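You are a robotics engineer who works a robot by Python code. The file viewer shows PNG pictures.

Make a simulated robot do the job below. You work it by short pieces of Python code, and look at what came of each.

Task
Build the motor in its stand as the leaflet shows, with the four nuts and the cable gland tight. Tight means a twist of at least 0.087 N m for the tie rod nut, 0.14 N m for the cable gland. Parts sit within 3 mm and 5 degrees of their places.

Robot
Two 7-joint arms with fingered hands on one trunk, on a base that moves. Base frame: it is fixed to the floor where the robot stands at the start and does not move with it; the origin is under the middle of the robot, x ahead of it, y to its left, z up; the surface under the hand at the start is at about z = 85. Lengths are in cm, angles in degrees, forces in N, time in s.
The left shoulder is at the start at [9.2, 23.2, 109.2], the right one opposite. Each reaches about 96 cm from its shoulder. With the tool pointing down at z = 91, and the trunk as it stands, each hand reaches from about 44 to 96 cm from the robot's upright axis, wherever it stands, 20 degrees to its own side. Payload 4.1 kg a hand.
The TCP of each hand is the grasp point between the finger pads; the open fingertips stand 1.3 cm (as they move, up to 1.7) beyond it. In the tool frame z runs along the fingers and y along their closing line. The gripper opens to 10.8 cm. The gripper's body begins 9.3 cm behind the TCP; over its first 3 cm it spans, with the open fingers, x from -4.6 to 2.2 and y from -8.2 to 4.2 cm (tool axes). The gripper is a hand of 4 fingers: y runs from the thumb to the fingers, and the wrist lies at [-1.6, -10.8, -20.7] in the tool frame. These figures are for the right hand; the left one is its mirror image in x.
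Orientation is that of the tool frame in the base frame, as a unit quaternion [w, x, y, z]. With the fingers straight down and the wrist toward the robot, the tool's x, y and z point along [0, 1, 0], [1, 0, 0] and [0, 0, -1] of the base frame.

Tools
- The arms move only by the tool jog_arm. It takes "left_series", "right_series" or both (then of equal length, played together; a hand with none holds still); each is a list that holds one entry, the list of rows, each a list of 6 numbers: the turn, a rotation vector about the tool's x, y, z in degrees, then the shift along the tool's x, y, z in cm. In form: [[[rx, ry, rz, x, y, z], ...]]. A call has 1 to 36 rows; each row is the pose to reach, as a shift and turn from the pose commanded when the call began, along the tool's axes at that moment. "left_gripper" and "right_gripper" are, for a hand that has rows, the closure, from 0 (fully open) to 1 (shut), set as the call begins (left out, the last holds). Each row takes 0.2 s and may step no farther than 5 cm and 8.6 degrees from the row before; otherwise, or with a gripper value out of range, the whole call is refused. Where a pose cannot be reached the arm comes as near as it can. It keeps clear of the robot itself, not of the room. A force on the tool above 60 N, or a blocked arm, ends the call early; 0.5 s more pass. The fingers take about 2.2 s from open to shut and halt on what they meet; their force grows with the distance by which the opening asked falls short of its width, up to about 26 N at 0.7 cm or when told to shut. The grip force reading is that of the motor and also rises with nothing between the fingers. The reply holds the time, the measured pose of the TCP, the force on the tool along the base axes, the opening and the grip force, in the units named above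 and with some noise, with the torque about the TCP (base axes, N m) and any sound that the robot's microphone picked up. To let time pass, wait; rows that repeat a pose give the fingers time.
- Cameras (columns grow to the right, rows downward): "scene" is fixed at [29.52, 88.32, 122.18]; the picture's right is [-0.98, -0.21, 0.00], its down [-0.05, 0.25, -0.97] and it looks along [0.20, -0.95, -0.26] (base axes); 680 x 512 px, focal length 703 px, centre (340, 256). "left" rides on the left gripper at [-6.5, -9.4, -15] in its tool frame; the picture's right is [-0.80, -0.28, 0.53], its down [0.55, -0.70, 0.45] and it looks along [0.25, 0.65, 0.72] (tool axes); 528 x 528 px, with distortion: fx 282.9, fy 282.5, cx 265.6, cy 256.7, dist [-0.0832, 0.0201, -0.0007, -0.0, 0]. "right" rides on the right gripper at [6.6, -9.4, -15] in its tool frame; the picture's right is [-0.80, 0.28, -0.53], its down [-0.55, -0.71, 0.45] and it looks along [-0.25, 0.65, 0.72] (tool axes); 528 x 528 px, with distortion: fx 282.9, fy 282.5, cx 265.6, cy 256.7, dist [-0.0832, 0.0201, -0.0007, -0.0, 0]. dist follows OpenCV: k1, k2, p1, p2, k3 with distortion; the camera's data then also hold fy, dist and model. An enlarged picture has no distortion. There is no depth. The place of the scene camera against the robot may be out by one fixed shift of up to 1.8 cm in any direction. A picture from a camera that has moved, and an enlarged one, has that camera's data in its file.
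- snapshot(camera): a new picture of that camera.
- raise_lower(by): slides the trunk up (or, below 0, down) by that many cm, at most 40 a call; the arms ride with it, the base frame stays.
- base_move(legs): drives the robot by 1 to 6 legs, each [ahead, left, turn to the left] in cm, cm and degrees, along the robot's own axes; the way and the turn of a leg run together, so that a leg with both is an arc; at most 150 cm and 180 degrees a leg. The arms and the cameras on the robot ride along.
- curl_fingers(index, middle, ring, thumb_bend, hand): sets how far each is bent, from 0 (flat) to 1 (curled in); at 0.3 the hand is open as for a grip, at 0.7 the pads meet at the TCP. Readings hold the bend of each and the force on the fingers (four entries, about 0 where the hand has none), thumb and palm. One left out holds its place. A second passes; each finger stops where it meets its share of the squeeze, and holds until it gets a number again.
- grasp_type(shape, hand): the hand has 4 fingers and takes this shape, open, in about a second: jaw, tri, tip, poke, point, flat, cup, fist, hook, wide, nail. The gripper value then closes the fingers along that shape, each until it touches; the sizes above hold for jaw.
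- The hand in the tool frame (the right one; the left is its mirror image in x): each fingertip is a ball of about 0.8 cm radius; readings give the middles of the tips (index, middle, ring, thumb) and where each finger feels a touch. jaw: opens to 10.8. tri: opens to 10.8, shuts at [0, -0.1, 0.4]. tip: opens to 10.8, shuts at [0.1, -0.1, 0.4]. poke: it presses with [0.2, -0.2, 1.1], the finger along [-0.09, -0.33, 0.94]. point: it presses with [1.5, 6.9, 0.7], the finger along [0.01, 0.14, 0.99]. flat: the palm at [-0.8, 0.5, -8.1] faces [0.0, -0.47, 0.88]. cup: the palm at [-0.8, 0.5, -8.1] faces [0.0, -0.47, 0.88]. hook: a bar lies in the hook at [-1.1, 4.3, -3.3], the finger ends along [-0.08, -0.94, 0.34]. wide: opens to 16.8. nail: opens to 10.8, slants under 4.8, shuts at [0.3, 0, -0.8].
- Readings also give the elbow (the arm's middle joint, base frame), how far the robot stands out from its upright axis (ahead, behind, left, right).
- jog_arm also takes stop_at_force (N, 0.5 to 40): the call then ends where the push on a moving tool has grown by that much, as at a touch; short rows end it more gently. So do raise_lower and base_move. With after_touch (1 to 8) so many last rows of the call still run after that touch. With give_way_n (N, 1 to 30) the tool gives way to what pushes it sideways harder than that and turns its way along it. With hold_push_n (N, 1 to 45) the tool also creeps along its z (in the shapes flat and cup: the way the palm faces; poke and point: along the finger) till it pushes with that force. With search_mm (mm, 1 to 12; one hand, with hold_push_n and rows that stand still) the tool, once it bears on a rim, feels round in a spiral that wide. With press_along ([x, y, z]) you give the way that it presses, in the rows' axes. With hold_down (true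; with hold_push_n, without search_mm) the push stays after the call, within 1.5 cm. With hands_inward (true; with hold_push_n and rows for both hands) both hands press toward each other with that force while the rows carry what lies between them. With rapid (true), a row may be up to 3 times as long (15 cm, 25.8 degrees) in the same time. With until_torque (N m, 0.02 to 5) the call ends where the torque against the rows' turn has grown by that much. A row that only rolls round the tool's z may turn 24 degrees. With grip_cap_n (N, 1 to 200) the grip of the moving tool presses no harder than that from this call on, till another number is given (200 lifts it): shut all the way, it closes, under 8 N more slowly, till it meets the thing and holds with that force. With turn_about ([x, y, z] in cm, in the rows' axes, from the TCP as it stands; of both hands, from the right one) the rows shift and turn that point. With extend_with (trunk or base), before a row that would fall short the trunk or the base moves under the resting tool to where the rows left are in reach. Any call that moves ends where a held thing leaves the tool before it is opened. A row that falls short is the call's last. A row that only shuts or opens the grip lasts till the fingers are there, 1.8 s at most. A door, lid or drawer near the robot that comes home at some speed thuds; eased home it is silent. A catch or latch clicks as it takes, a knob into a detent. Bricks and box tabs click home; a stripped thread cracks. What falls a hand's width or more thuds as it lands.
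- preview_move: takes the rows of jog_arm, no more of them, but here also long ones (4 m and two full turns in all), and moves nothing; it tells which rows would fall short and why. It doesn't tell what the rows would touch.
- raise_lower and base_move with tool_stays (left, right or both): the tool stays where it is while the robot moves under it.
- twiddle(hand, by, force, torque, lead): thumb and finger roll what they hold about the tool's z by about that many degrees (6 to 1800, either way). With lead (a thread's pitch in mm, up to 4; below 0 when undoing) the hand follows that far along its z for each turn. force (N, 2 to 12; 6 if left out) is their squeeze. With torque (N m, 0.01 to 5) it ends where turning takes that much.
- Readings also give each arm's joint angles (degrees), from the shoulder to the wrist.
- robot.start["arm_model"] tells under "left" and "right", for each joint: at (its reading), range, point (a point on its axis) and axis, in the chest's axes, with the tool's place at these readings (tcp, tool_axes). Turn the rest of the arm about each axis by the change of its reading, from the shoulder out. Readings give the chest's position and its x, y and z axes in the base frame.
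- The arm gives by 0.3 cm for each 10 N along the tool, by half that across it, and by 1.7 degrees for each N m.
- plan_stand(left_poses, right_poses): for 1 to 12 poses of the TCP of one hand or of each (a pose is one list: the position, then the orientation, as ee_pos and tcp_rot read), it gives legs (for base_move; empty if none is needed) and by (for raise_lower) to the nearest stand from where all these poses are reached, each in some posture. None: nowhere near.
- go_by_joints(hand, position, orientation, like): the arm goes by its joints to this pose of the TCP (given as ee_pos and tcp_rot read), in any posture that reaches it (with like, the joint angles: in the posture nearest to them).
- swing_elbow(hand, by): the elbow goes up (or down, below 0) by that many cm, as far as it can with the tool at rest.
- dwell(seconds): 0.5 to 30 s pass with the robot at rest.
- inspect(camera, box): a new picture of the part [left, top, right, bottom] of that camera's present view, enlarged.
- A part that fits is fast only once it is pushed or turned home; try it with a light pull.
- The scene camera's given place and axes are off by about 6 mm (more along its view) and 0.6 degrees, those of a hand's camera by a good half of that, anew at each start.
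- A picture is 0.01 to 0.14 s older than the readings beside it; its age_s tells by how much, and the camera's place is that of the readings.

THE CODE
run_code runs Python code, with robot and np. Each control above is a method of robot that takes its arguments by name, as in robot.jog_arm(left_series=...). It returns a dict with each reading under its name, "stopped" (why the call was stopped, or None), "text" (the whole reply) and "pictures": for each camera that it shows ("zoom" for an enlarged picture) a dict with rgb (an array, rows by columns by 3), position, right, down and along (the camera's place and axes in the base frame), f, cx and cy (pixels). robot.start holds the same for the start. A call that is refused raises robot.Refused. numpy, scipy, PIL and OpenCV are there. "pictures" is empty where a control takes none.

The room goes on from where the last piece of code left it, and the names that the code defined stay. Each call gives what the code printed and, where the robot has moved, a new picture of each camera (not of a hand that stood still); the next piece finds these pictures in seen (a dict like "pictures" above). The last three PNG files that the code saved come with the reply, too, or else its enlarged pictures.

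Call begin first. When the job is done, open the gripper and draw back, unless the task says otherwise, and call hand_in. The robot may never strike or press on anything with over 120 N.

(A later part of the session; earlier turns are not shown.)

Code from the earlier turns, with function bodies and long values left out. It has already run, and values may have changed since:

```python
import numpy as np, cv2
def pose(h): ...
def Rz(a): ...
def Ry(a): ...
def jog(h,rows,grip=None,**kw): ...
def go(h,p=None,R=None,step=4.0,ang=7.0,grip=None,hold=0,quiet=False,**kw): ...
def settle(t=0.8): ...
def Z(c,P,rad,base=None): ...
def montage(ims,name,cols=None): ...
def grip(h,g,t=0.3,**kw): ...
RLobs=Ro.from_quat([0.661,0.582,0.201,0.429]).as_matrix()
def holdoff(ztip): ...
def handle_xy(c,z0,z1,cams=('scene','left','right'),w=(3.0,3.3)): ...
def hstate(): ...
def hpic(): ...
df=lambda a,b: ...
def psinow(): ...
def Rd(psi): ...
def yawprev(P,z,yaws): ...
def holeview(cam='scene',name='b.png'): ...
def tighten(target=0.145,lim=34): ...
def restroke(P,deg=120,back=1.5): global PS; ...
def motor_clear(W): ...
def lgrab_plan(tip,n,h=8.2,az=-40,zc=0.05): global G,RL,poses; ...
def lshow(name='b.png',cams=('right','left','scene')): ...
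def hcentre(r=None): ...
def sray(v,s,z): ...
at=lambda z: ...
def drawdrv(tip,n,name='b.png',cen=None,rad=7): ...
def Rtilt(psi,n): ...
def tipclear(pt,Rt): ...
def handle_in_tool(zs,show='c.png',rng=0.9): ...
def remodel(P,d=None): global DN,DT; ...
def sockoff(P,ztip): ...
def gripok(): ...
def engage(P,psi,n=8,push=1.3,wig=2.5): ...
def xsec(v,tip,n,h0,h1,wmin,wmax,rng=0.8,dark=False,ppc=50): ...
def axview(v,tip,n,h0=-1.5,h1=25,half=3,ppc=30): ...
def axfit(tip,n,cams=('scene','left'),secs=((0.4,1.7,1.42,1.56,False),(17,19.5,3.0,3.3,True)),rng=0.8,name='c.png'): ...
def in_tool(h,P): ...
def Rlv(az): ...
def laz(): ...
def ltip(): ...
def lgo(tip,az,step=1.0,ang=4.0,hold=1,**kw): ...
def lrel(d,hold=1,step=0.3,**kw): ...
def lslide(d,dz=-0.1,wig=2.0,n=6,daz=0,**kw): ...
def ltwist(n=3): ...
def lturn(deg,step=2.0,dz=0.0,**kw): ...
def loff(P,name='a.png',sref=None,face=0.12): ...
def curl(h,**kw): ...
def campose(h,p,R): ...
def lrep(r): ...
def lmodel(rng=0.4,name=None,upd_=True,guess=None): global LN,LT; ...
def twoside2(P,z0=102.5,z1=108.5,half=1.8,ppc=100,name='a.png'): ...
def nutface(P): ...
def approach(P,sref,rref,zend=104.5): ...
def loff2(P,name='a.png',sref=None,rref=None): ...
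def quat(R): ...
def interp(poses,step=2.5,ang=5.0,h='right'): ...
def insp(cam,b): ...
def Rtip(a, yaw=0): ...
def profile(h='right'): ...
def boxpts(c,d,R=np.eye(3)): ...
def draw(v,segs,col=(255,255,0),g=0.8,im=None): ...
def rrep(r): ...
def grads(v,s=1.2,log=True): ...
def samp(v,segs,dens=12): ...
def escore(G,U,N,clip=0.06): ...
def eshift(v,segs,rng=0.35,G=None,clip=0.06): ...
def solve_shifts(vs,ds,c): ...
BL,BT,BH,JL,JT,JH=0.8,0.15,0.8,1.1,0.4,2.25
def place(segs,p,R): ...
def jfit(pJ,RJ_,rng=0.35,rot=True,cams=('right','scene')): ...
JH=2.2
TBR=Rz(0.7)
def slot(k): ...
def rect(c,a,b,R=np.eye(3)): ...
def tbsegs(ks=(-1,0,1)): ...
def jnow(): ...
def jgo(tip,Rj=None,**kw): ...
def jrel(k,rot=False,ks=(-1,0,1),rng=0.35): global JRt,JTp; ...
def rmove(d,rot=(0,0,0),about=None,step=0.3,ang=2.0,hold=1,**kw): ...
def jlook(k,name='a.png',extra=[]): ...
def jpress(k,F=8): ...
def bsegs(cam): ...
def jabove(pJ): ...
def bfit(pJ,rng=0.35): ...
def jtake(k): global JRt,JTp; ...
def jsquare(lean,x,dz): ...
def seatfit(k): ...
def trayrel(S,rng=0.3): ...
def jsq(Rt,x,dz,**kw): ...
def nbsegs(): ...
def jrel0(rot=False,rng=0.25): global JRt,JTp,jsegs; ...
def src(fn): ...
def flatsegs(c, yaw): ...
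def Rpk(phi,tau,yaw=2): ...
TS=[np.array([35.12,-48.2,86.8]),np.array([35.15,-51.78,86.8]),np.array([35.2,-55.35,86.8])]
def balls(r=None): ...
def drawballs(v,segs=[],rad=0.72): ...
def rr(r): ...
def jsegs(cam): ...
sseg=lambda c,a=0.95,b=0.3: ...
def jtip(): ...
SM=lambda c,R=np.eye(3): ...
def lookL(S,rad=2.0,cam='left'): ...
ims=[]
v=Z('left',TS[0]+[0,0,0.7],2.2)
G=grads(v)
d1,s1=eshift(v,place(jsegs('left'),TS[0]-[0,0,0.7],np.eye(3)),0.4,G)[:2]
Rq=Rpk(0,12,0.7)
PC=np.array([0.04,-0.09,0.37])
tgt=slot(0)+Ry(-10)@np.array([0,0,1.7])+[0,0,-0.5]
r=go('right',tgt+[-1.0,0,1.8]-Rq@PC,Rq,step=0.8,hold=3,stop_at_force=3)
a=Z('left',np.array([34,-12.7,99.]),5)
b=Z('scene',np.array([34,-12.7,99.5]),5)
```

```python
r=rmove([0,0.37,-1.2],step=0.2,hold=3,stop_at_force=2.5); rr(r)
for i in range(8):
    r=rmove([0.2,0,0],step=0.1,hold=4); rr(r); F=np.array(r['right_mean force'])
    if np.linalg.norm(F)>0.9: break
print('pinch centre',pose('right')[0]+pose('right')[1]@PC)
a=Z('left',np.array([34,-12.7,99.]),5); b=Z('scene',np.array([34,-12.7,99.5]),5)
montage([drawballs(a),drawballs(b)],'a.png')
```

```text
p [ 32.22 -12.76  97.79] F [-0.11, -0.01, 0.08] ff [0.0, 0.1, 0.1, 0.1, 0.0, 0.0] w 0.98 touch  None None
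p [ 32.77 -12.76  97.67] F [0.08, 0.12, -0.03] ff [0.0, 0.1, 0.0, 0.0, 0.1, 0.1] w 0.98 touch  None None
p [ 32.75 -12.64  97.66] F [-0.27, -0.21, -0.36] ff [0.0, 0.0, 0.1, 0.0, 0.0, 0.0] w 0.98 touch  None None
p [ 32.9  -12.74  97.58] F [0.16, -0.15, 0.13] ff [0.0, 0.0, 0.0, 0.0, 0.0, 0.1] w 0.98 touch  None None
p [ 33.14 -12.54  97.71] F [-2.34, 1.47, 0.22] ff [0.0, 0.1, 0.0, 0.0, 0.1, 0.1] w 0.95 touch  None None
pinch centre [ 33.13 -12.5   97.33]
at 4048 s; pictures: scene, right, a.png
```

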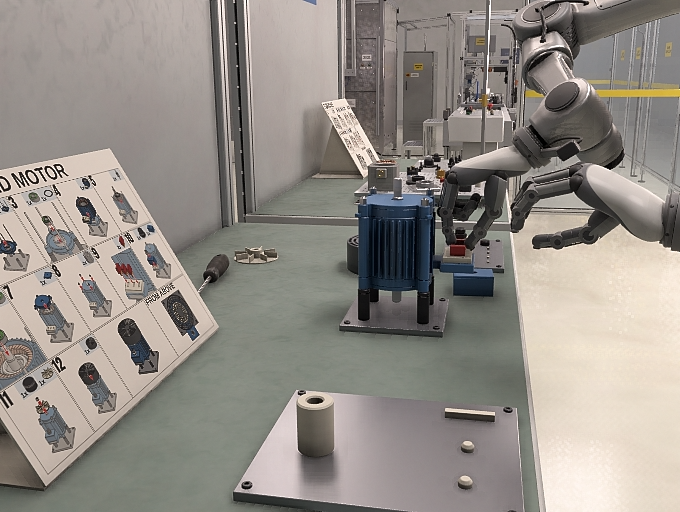

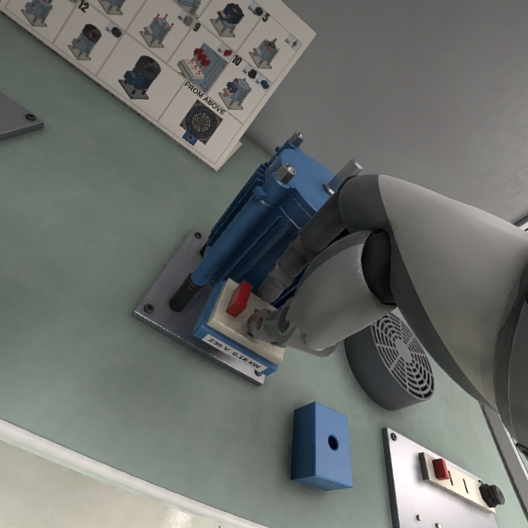

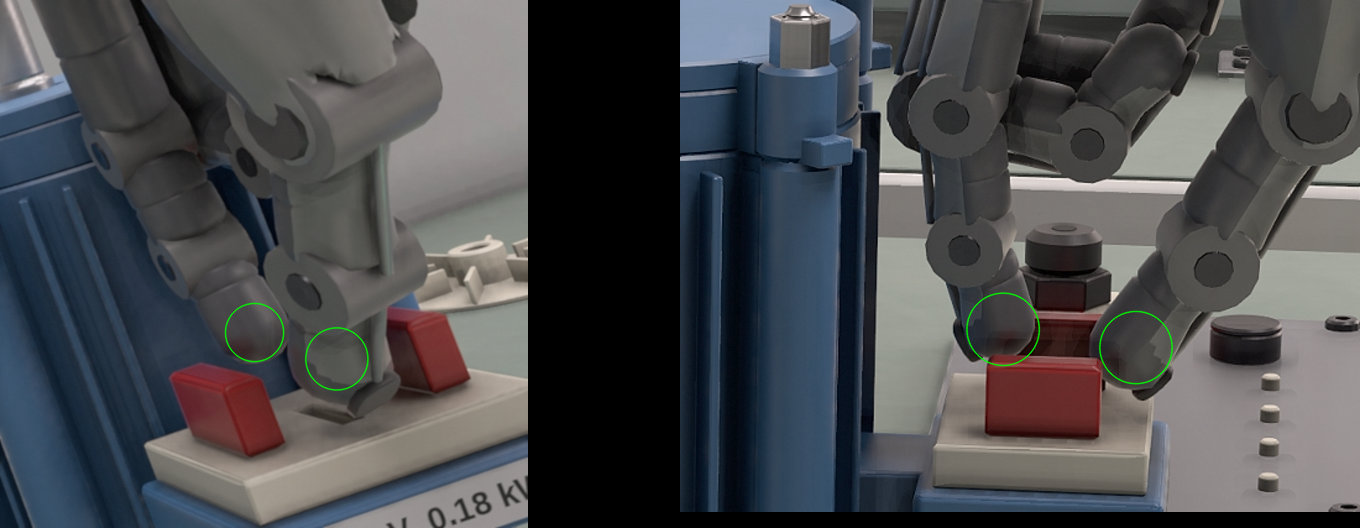

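```python
r=rmove([-1.0,-0.1,0.5],step=0.3,hold=0)
Rq=Rpk(15,14,0.7)
tgt=slot(0)+Ry(-12)@np.array([0,0,1.7])+[0,0,-0.5]; print(tgt)
r=go('right',tgt+[-0.8,0,1.0]-Rq@PC,Rq,step=0.5,ang=3,hold=3,stop_at_force=3); rr(r)
r=go('right',tgt+[-0.4,0,0.4]-Rq@PC,Rq,step=0.2,ang=3,hold=3,stop_at_force=3); rr(r)
for i in range(8):
    r=rmove([0.2,0,0],step=0.1,hold=4); rr(r); F=np.array(r['right_mean force'])
    if np.linalg.norm(F)>0.9: break
print('pinch centre',pose('right')[0]+pose('right')[1]@PC)
a=Z('left',np.array([34,-12.7,99.]),5); b=Z('scene',np.array([34,-12.7,99.5]),5)
montage([drawballs(a),drawballs(b)],'a.png')
```

```text
[ 33.06 -12.82  96.81]
right p [ 32.03 -12.76  98.18] z [ 0.24 -0.26 -0.94] y [0.97 0.01 0.24] F [0.6, -1.0, -1.1] T [0.01, -0.03, 0.04] w 0.99 gf 0.1 ff [0.1, 0.0, 0.1, 0.0, 0.1, 0.1] stop: None
p [ 32.03 -12.76  98.18] F [0.25, 0.04, -0.24] ff [0.1, 0.0, 0.1, 0.0, 0.1, 0.1] w 0.99 touch  None None
right p [ 32.64 -12.81  97.67] z [ 0.24 -0.25 -0.94] y [0.97 0.01 0.24] F [-1.0, -0.4, 0.1] T [0.0, 0.05, 0.0] w 0.99 gf 0.0 ff [0.0, 0.0, 0.1, 0.1, 0.0, 0.1] stop: None
p [ 32.64 -12.81  97.67] F [-0.18, -0.02, -0.58] ff [0.0, 0.0, 0.1, 0.1, 0.0, 0.1] w 0.99 touch  None None
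p [ 32.87 -12.75  97.66] F [-0.01, -0.08, -0.11] ff [0.0, 0.0, 0.0, 0.0, 0.0, 0.0] w 0.99 touch  None None
p [ 33.07 -12.85  97.71] F [0.04, 0.41, -0.17] ff [0.0, 0.1, 0.0, 0.1, 0.1, 0.1] w 0.99 touch  None None
p [ 33.31 -12.84  97.57] F [-1.07, 0.57, 0.23] ff [0.0, 0.1, 0.1, 0.1, 0.1, 0.0] w 0.98 touch  None None
pinch centre [ 33.31 -12.9   97.19]
at 4061 s; pictures: scene, right, a.png
```

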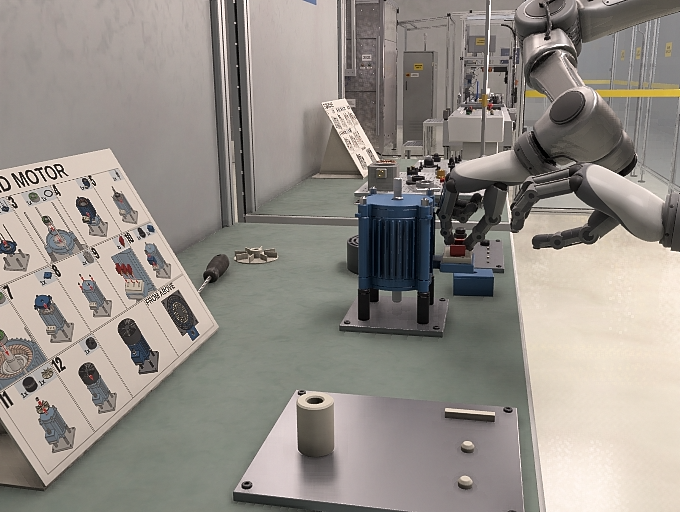

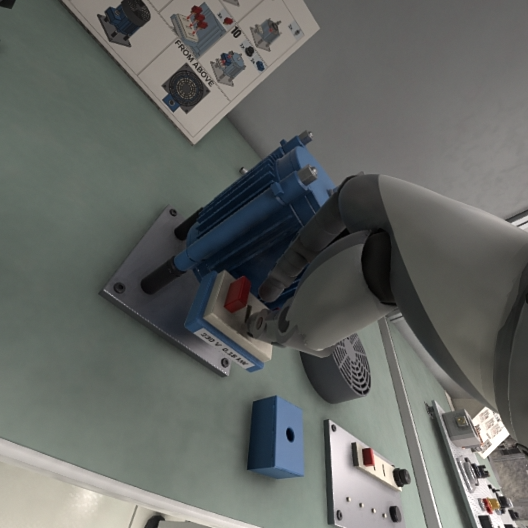

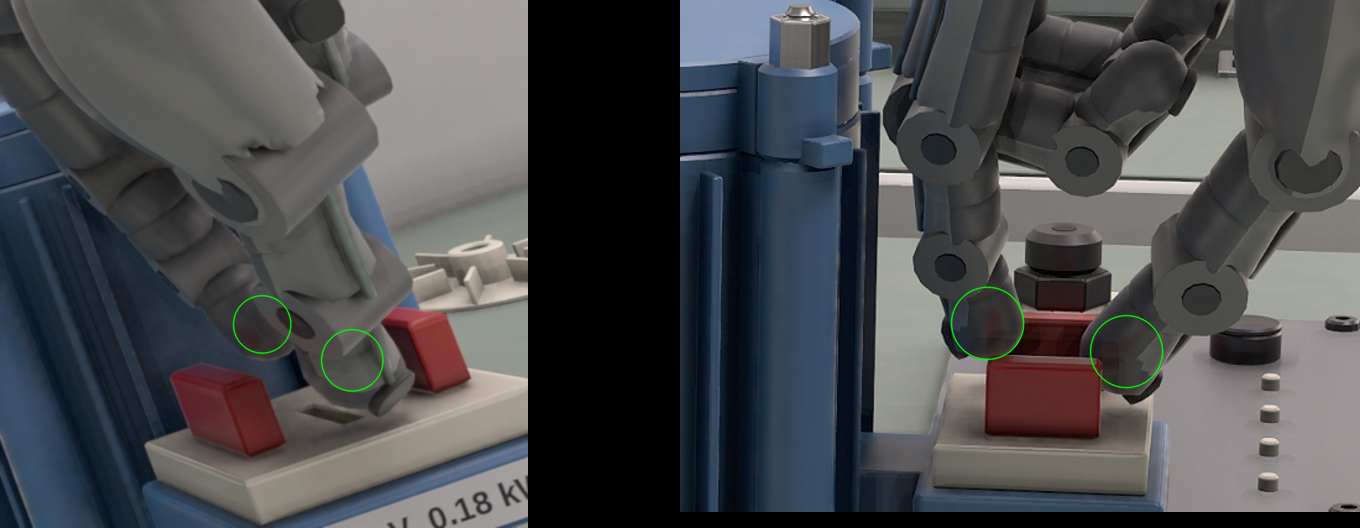

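```python
r=rmove([-1.0,0,0.5],step=0.3,hold=0)
Rq=Rpk(25,14,0.7)
r=go('right',tgt+[-0.8,0,1.0]-Rq@PC,Rq,step=0.5,ang=3,hold=3,stop_at_force=3,quiet=True); rr(r)
r=go('right',tgt+[-0.2,0,0.4]-Rq@PC,Rq,step=0.2,ang=3,hold=3,stop_at_force=3,quiet=True); rr(r)
for i in range(8):
    r=rmove([0.2,0,0],step=0.1,hold=4); rr(r); F=np.array(r['right_mean force'])
    if np.linalg.norm(F)>0.9: break
print('pinch centre',pose('right')[0]+pose('right')[1]@PC)
a=Z('left',np.array([34,-12.7,99.]),5); b=Z('scene',np.array([34,-12.7,99.5]),5)
montage([drawballs(a),drawballs(b)],'a.png')
```

```text
p [ 32.41 -12.62  98.26] F [-0.17, 0.1, 0.18] ff [0.1, 0.0, 0.0, 0.1, 0.0, 0.0] w 0.98 touch  None None
p [ 32.94 -12.74  97.52] F [0.25, -0.07, -0.1] ff [0.0, 0.0, 0.0, 0.0, 0.0, 0.0] w 0.98 touch  None None
p [ 33.02 -12.67  97.56] F [0.03, -0.01, -0.05] ff [0.0, 0.0, 0.1, 0.0, 0.1, 0.0] w 0.98 touch  None None
p [ 33.26 -12.7   97.54] F [-0.01, 0.38, -0.12] ff [0.0, 0.1, 0.0, 0.1, 0.1, 0.0] w 0.98 touch  None None
p [ 33.31 -12.57  97.43] F [-3.01, 2.86, 0.9] ff [0.0, 0.3, 0.0, 0.0, 0.1, 0.0] w 0.96 touch  None None
pinch centre [ 33.31 -12.69  97.07]
at 4071 s; pictures: scene, right, a.png
```

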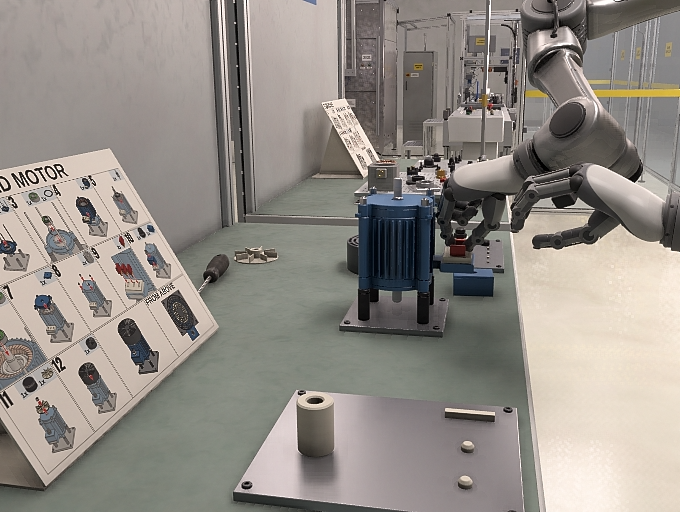

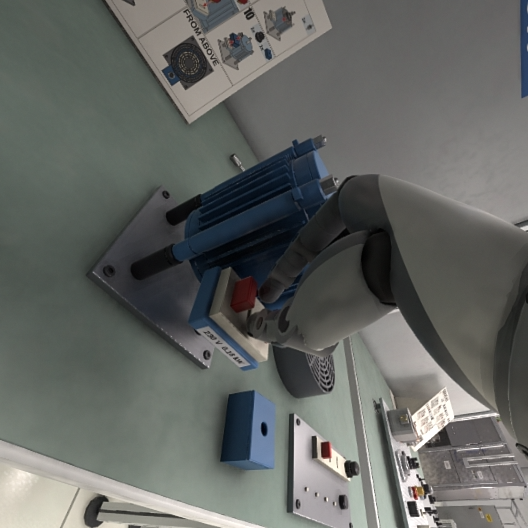

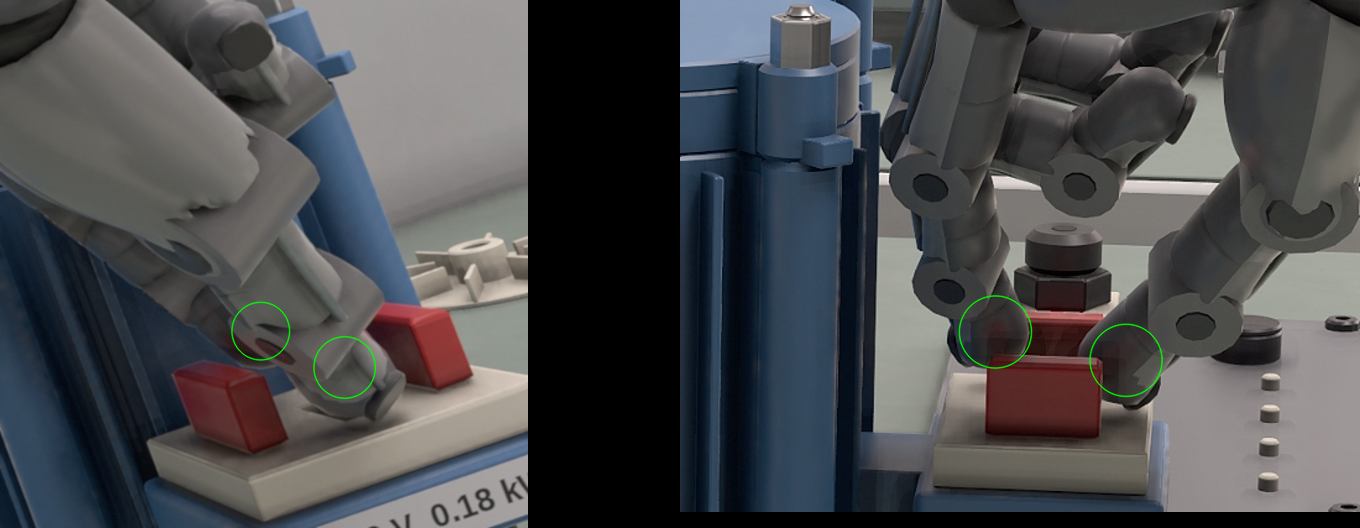

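```python
r=rmove([-1.0,0,0.6],step=0.3,hold=0); r=rmove([-2,0,5],step=1,hold=0)
Rg=Rpk(12,2,0)
r=go('right',np.array([33,-42,100.]),Rg,step=3,ang=6,quiet=True)
r=grip('right',0.745)
JS=np.array([35.13,-48.32,86.07])
r=go('right',JS+[0,0,1.95+2.2]-Rg@PC,Rg,step=1.5,hold=3,quiet=True); rr(r)
def boxsegs(t,R=np.eye(3)):
    L=[[[-JL,-JT,JH],[-JL,JT,JH],[JL,JT,JH],[JL,-JT,JH],[-JL,-JT,JH]],[[-JL,-JT,JH],[-JL,-JT,BH],[-JL,JT,BH],[-JL,JT,JH]],[[-JL,JT,BH],[JL,JT,BH],[JL,JT,JH]]]
    return [np.array(s)@R.T+t for s in L]
a=Z('right',JS+[0,0,2.5],3.5); b=Z('scene',JS+[0,0,3.5],3.5)
d=eshift(a,boxsegs(JS),0.4,grads(a)); print(d[:2],balls())
montage([drawballs(a,boxsegs(JS)),drawballs(b,boxsegs(JS))],'a.png')
```

```text
grip 0.745 w 2.57 gf 0.0 ff [0.0, 0.1, 0.0, 0.0, 0.0, 0.1] tips [[0.0, 2.05, 0.39], [-0.98, -0.42, -5.09], [-2.7, -0.76, -5.95], [-0.11, -2.25, 0.4]] F [0.1, 0.1, 0.4]
p [ 35.08 -48.41  90.81] F [-0.04, 0.01, -0.01] ff [0.1, 0.0, 0.1, 0.1, 0.0, 0.1] w 2.57 touch  None None
(array([-0.09, -0.05, -0.07]), 0.24487722653849314) (array([ 37.14, -48.49,  90.5 ]), array([ 32.84, -48.6 ,  90.36]))
at 4085 s; pictures: scene, right, a.png
```

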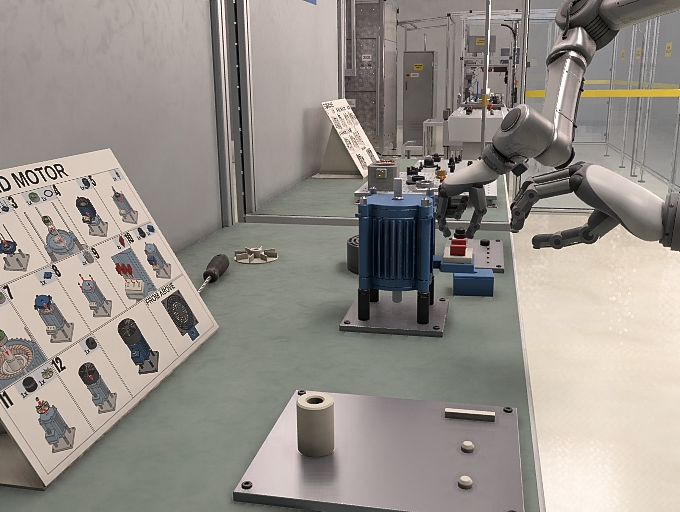

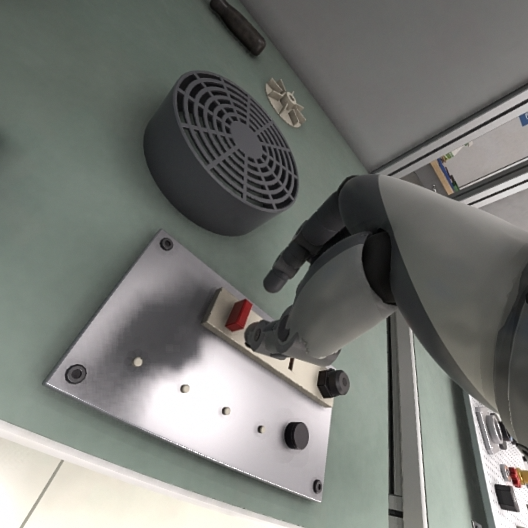

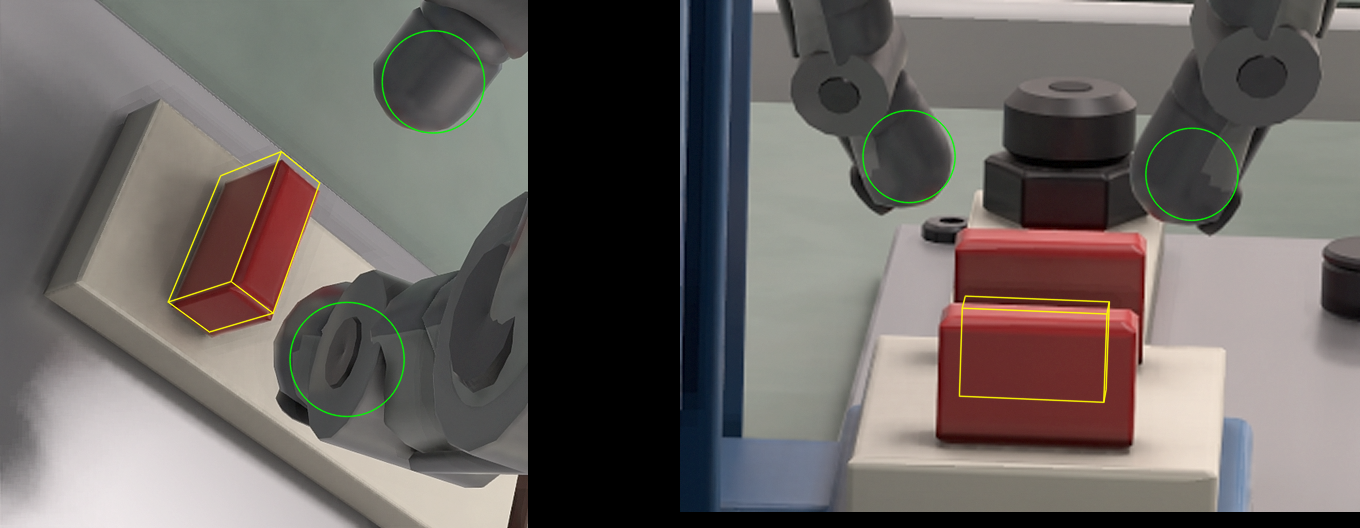

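```python
JS=np.array([35.06,-48.36,86.07])
r=rmove([0.03,0.2,-1.2],step=0.3,hold=2,stop_at_force=3); print(balls())
pc=pose('right')[0]+pose('right')[1]@PC; d=JS+[0,0,1.95]-pc; print(d)
r=rmove(d,step=0.15,hold=4,stop_at_force=3); rr(r); print(balls())
a=Z('right',JS+[0,0,1.8],3); 
d=eshift(a,boxsegs(JS),0.4,grads(a)); print(d[:2])
montage([drawballs(a,boxsegs(JS))],'a.png')
```

```text
(array([ 37.15, -48.33,  89.25]), array([ 32.85, -48.44,  89.11]))
[ 0.05 -0.07 -1.17]
p [ 35.23 -48.42  88.43] F [0.18, -0.08, -0.24] ff [0.0, 0.0, 0.0, 0.0, 0.1, 0.0] w 2.57 touch  None None
(array([ 37.29, -48.5 ,  88.12]), array([ 32.99, -48.61,  87.98]))
(array([-0.09, -0.01, -0.09]), 0.21492320308166935)
at 4089 s; pictures: scene, right, a.png
```

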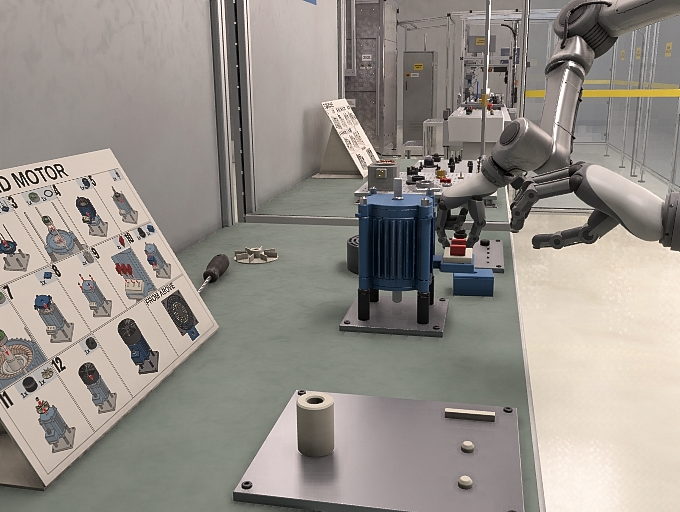

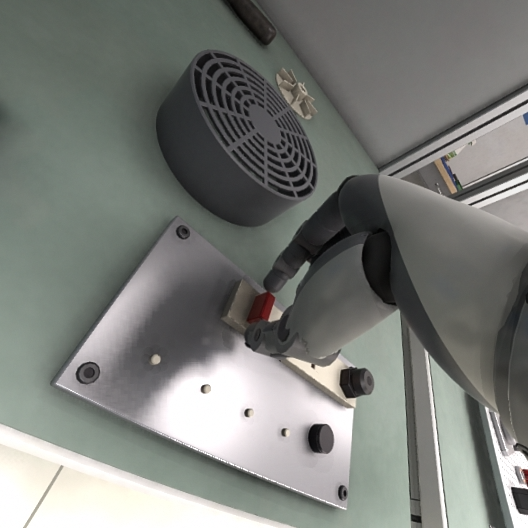

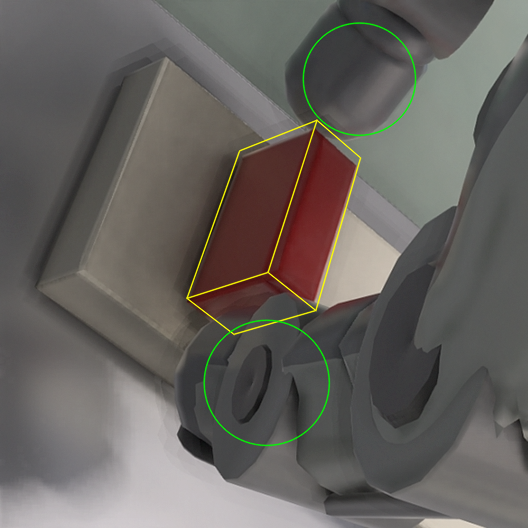

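```python
r=rmove([-0.1,0.1,-0.03],step=0.1,hold=3); print(balls())
r=jog('right',[[0]*6]*10,grip=0.93,grip_cap_n=4); rr(r)
r=settle(0.8); rr(r)
r=rmove([0,0,1.0],step=0.12,hold=3); rr(r)
r=rmove([0,0,2.5],step=0.5,hold=3); rr(r)
c=pose('right')[0]+pose('right')[1]@PC
pJ,RJn=jfit(c-[0,0,1.95],np.eye(3),rng=0.4,cams=('right','scene'))
montage(jfit.ims,'a.png')
```

```text
(array([ 37.24, -48.24,  88.01]), array([ 32.94, -48.35,  87.87]))
p [ 35.19 -48.16  88.33] F [-0.26, 0.12, 0.18] ff [5.2, 0.0, 0.0, 0.0, 5.2, 0.0] w 1.45 touch right_touch: [[0.02, 1.12, 0.47], -, -, [-0.17, -1.05, 0.43]] None None
p [ 35.19 -48.16  88.33] F [0.06, -0.06, 0.27] ff [5.2, 0.1, 0.0, 0.1, 5.2, 0.1] w 1.45 touch right_touch: [[0.06, 1.21, 0.52], -, -, [-0.06, -1.06, 0.41]] None None
p [ 35.07 -48.27  89.33] F [0.15, -0.38, -0.27] ff [5.3, 0.1, 0.0, 0.0, 5.3, 0.1] w 1.35 touch right_touch: [[0.04, 1.12, 0.48], -, -, [-0.09, -1.15, 0.44]] None None
p [ 35.08 -48.32  91.78] F [-0.13, -0.2, 0.12] ff [5.4, 0.0, 0.1, 0.1, 5.4, 0.0] w 1.36 touch right_touch: [[0.05, 1.08, 0.46], -, -, [-0.05, -1.17, 0.41]] None None
jumper [ 35.   -48.6   89.48] res 0.07 rot [-6.  2. -1.] [0.241, 0.244]
at 4099 s; pictures: scene, right, a.png
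```

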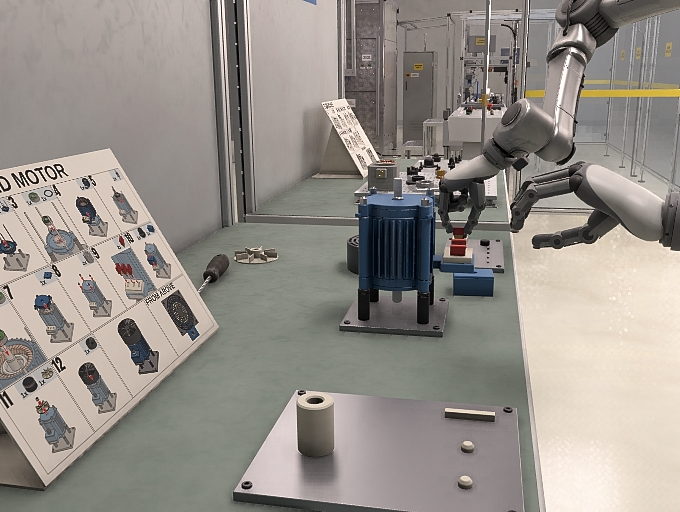

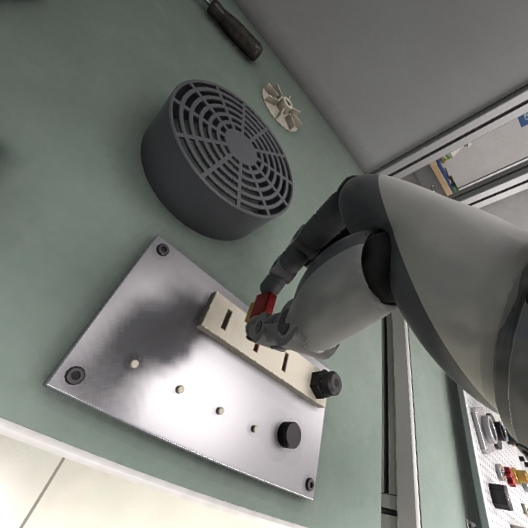

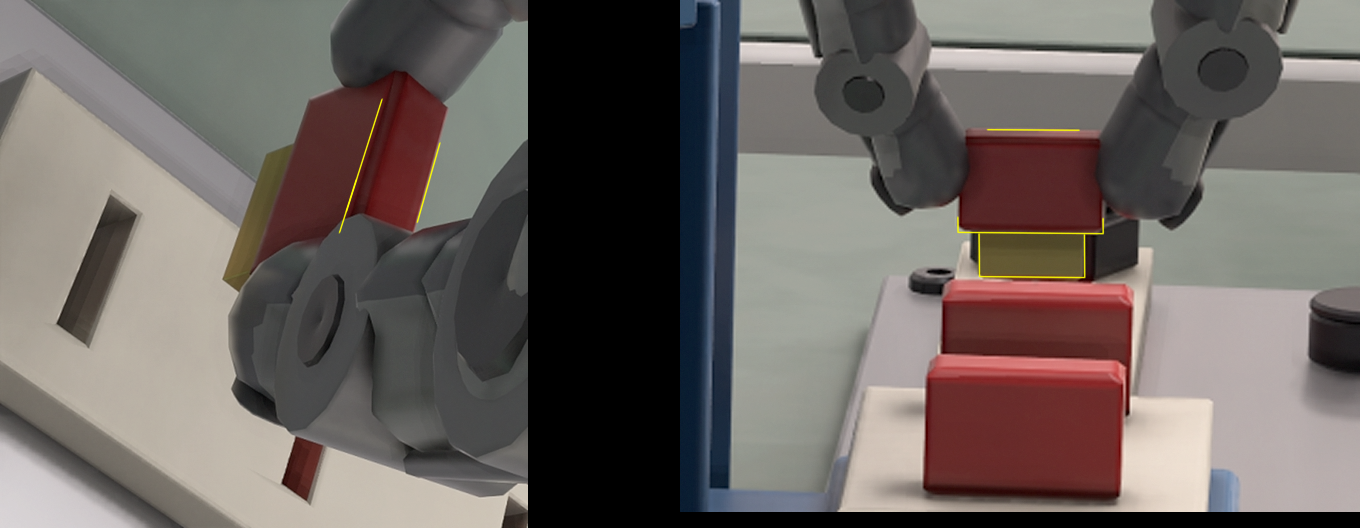

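```python
_old=jsegs
def jsegs(cam):
    if cam=='right':
        return [np.array(s,float) for s in ([[BL,BT,0.3],[BL,BT,0],[-BL,BT,0],[-BL,0,0]],[[JL,JT,BH+0.5],[JL,JT,BH],[-0.7,JT,BH]],[[0.9,-JT,JH-0.05],[-0.5,-JT,JH-0.05]])]
    if cam=='left':
        return [np.array(s,float) for s in ([[BL,BT,0.45],[BL,BT,0],[-BL,BT,0],[-BL,-BT,0],[-BL,-BT,0.45]],[[-BL,BT,0],[-BL,BT,0.5]],[[JL,JT,BH+0.8],[JL,JT,BH],[-JL,JT,BH]])]
    return [np.array(s,float) for s in ([[BL,BT,0.7],[BL,BT,0],[-BL,BT,0],[-BL,BT,0.7]],[[-JL,JT,BH+0.25],[-JL,JT,BH],[JL,JT,BH],[JL,JT,BH+0.25]],[[-0.7,-JT,JH],[0.7,-JT,JH]])]
pJ,RJn=jfit(c-[0,0,1.95],np.eye(3),rng=0.4,cams=('right','scene')); ims=jfit.ims
p,R=pose('right'); JTp=R.T@(pJ-p); JRt=R.T@RJn; print(JTp)
r=go('right',np.array([31,-38,100.]),Rg,step=1.5,quiet=True)
Rq=Rz(0.7)@Ry(-13)@Rg
r=go('right',slot(0)+[-1.5,-5,6]-Rq@JTp,Rq,step=1.5,ang=3,quiet=True)
r=go('right',slot(0)+[-0.6,0,4]-Rq@JTp,Rq,step=1.0,ang=3,quiet=True)
r=go('right',slot(0)+[-0.5,0,2.4]-Rq@JTp,Rq,step=0.4,ang=3,quiet=True,hold=3,stop_at_force=3); rr(r)
pJ,RJn=jfit(jtip(),pose('right')[1]@JRt,rng=0.4,cams=('right','scene','left'))
print(jtip(),[p_.round(2) for p_ in jfit.ps])
montage(ims+jfit.ims,'a.png',3)
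```

```text
jumper [ 35.05 -48.38  89.53] res 0.01 rot [0. 2. 0.] [0.245, 0.244]
[ 0.41 -0.11  2.21]
p [ 32.24 -12.72 100.27] F [-0.24, 0.06, -0.22] ff [5.1, 0.1, 0.2, 0.0, 5.2, 0.1] w 1.32 touch right_touch: [[0.04, 1.21, 0.47], -, -, [-0.09, -1.08, 0.38]] None None
jumper [ 32.79 -12.91  98.12] res 0.07 rot [ -0.   -10.83  -1.14] [0.245, 0.245]
[ 32.71 -12.77  98.07] [array([ 32.7 , -12.87,  98.13]), array([ 32.82, -12.78,  98.19])]
at 4109 s; pictures: scene, right, a.png
```

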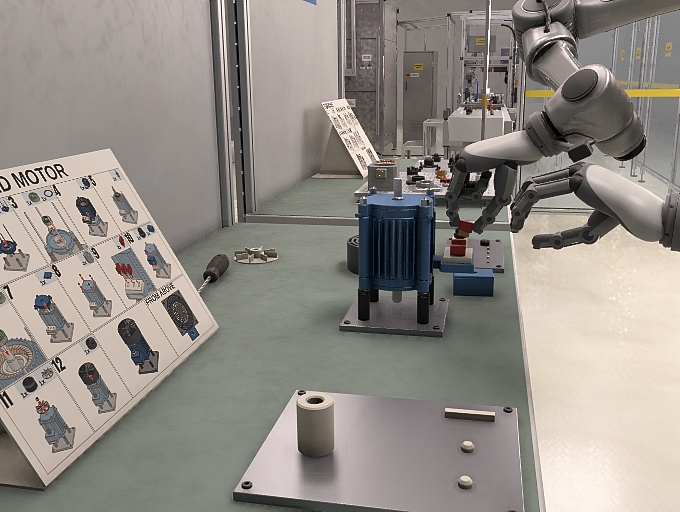

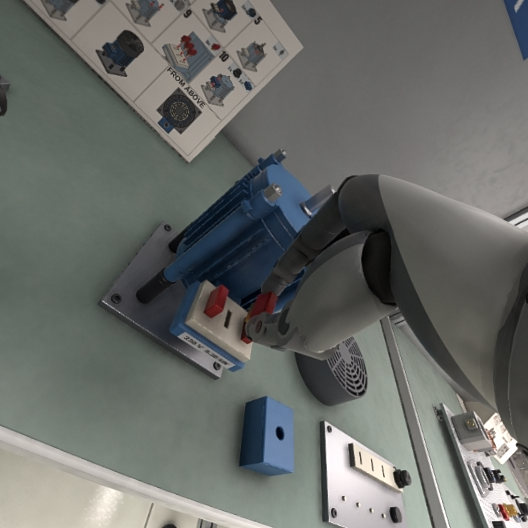

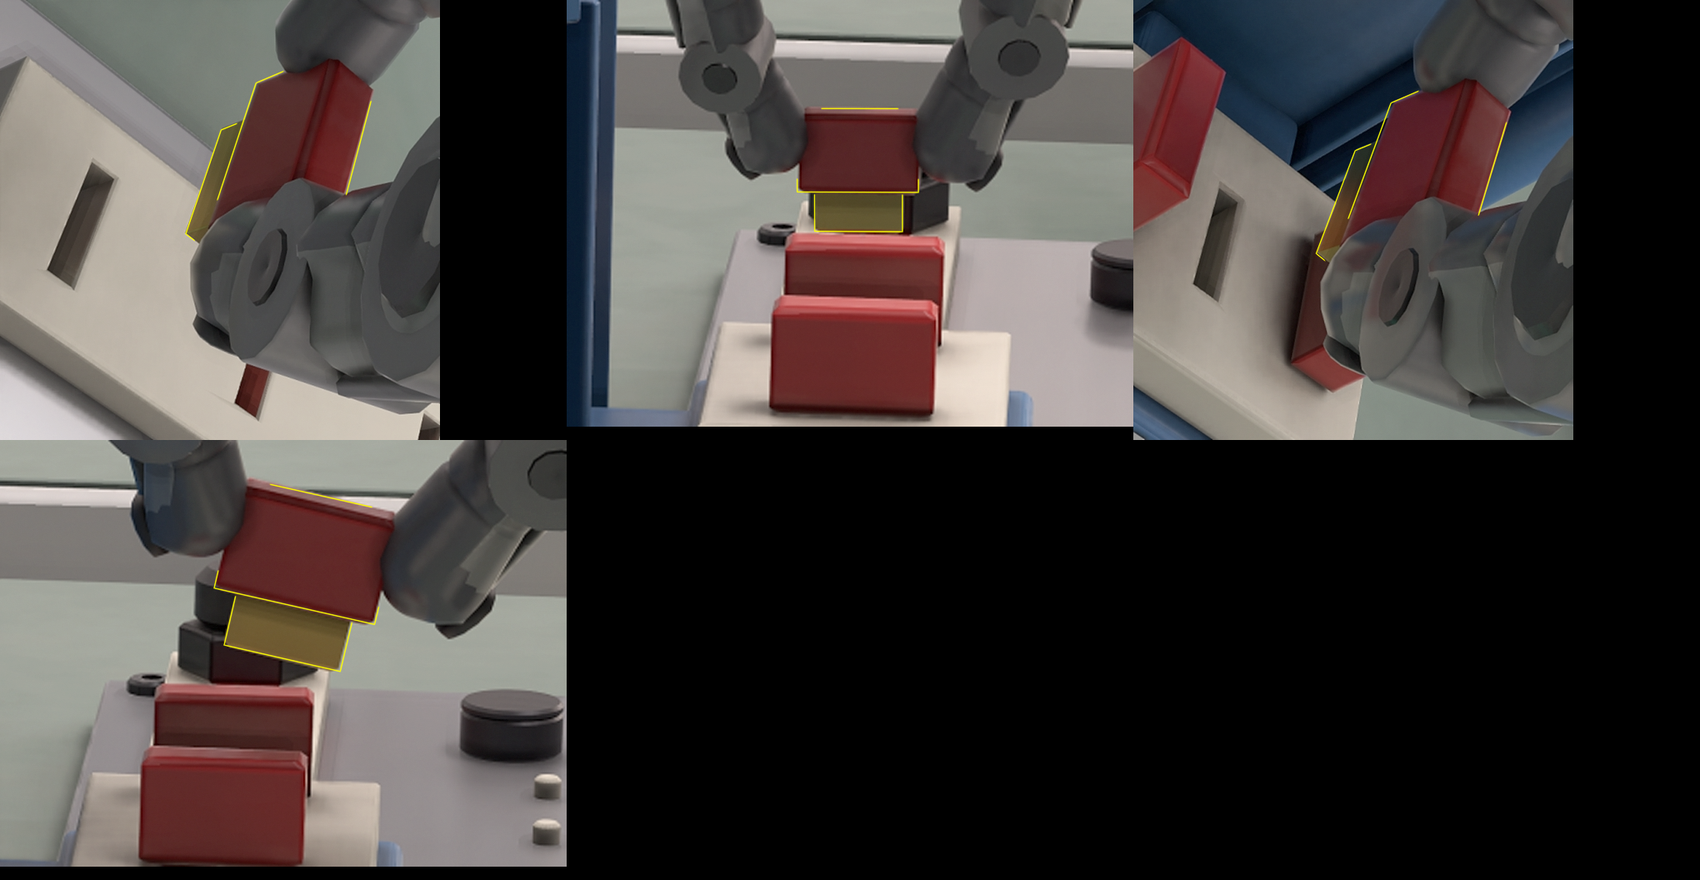

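```python
p,R=pose('right'); JTp=R.T@(pJ-p); JRt=R.T@RJn
Rq=Rz(1.5)@Rq
r=go('right',slot(0)+[0,0,0.65]-Rq@JTp,Rq,step=0.25,ang=1,quiet=True,hold=4,stop_at_force=2.5); rr(r); print(jtip())
def look2(S,Sd=None,rad=2.0):
    vs=[];ds=[];ims=[];out={}
    for cam in ('left','right'):
        v=Z(cam,S+[0,0,0.5],rad if cam=='left' else 2.3); R=pose('right')[1]@JRt; t=jtip(); G=grads(v)
        d1,s1=eshift(v,place(jsegs(cam),t,R),0.35,G)[:2]
        sm=SM(S,TBR)
        if cam=='right': sm=[sm[0][[1,2,3]]*1.0]
        d2,s2=eshift(v,sm,0.3,G)[:2]
        print(cam,'jumper shift',d1.round(2),round(s1,3),'slot shift',d2.round(2),round(s2,3))
        im=draw(v,place(jsegs(cam),t+d1,R)); im=draw(v,SM(S+d2,TBR),col=(0,255,255),im=im); ims.append(im); vs.append(v); ds.append(d1-d2)
    x,res=solve_shifts(vs,ds,S); print('tip-slot',(jtip()+x-S).round(2),'res',round(res,2))
    return ims,jtip()+x-S
ims,e=look2(slot(0)); montage(ims+[draw(Z('scene',slot(0)+[0,0,1.5],3),[])],'a.png',3)
```

```text
p [ 32.85 -12.9   98.5 ] F [0.06, -0.14, -0.13] ff [5.4, 0.0, 0.1, 0.0, 5.4, 0.0] w 1.55 touch right_touch: [[0.05, 0.94, 0.42], -, -, [-0.18, -1.17, 0.42]] None None
[ 33.42 -13.1   96.36]
left jumper shift [ 0.   -0.09 -0.04] 0.235 slot shift [-0.   -0.14  0.06] 0.245
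right jumper shift [-0.01 -0.04  0.01] 0.185 slot shift [ 0.02 -0.13  0.14] 0.245
tip-slot [-0.11 -0.15  0.65] res 0.02
at 4111 s; pictures: scene, right, a.png
```

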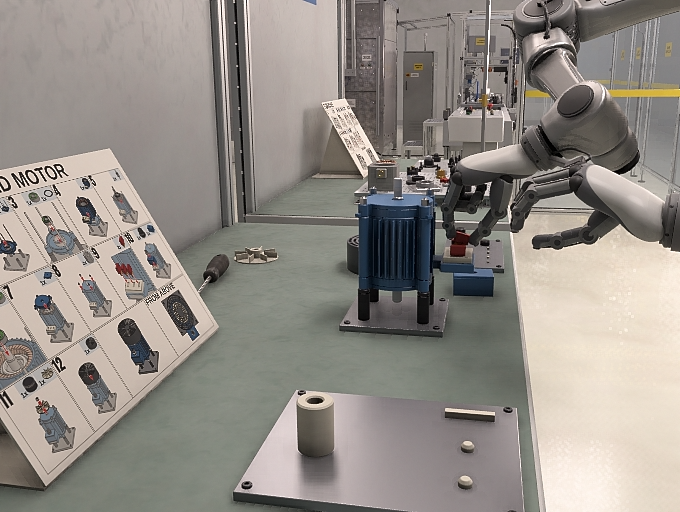

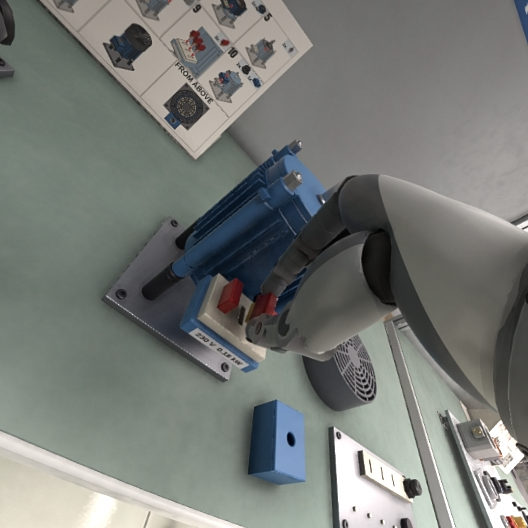

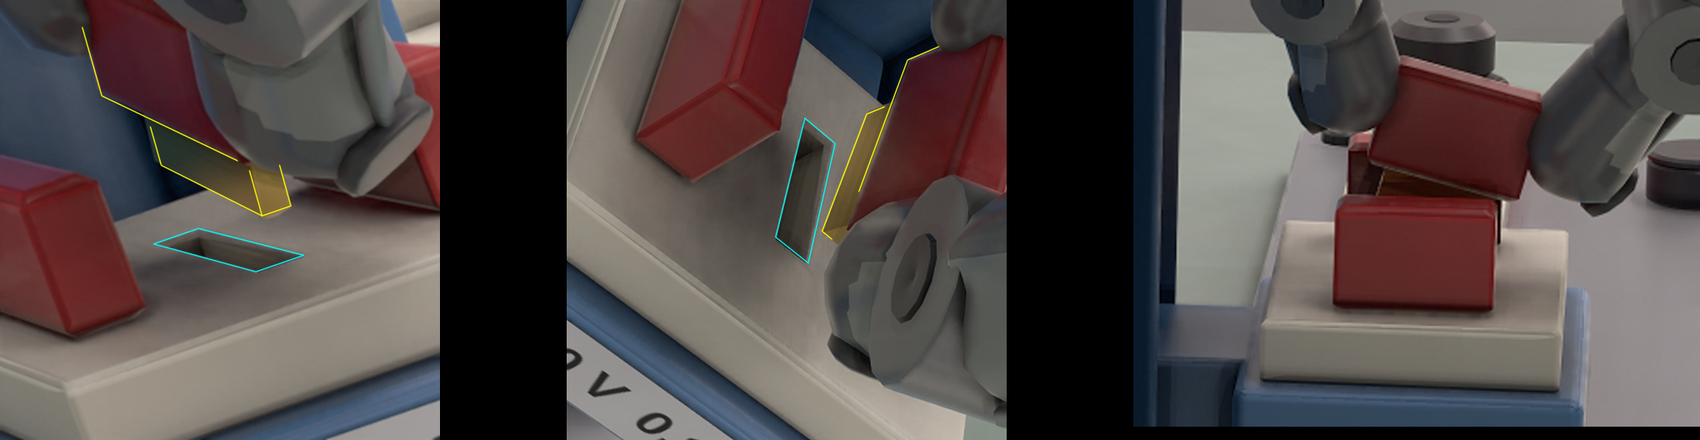

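```python
r=rmove([0.16,0.15,-0.25],step=0.1,hold=4); rr(r)
ims,e=look2(slot(0)); montage(ims+[draw(Z('scene',slot(0)+[0,0,1.5],3),[])],'a.png',3)
```

```text
p [ 33.1  -12.72  98.27] F [0.45, -0.01, -0.01] ff [5.3, 0.0, 0.0, 0.0, 5.4, 0.1] w 1.55 touch right_touch: [[-0.04, 1.0, 0.4], -, -, [-0.07, -1.23, 0.42]] None None
left jumper shift [ 0.01 -0.04 -0.09] 0.229 slot shift [-0.   -0.06  0.05] 0.216
right jumper shift [-0.08  0.05 -0.17] 0.245 slot shift [-0.09 -0.14 -0.04] 0.235
tip-slot [ 0.32 -0.02  0.31] res 0.1
at 4113 s; pictures: scene, a.png
```

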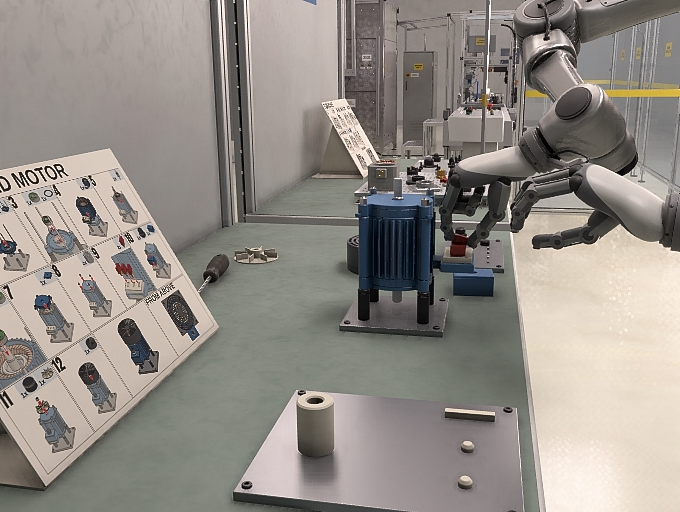

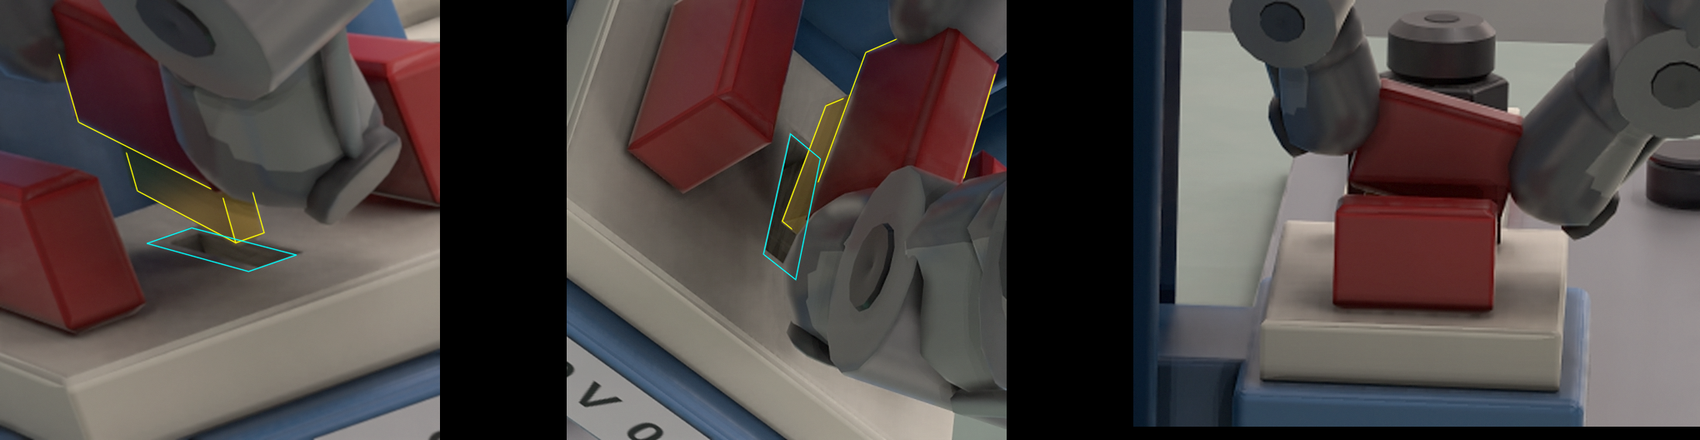

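```python
def raw3(S=None,name='a.png'):
    S=slot(0) if S is None else S
    montage([draw(Z('left',S+[0,0,0.5],2.0),[],g=0.6),draw(Z('right',S+[0,0,0.5],2.3),[],g=0.6),draw(Z('scene',S+[0,0,1.5],3),[])],name,3)
r=rmove([-0.06,0,-0.15],step=0.08,hold=4); rr(r)
if np.linalg.norm(r['right_mean force'])<0.9:
    r=rmove([0,0,-0.15],step=0.08,hold=4); rr(r)
print(jtip()-slot(0)); raw3()
```

```text
p [ 33.08 -12.53  98.09] F [0.05, -0.05, 0.05] ff [5.3, 0.1, 0.1, 0.0, 5.4, 0.0] w 1.54 touch right_touch: [[-0.02, 1.17, 0.43], -, -, [-0.11, -1.14, 0.34]] None None
p [ 33.05 -12.65  97.86] F [0.42, 0.19, 2.95] ff [6.1, 0.1, 0.1, 0.1, 5.1, 0.0] w 1.56 touch right_touch: [[-0.01, 1.2, 0.39], -, -, [-0.04, -1.04, 0.39]] None None
[ 0.21 -0.03  0.07]
at 4116 s; pictures: scene, a.png
```

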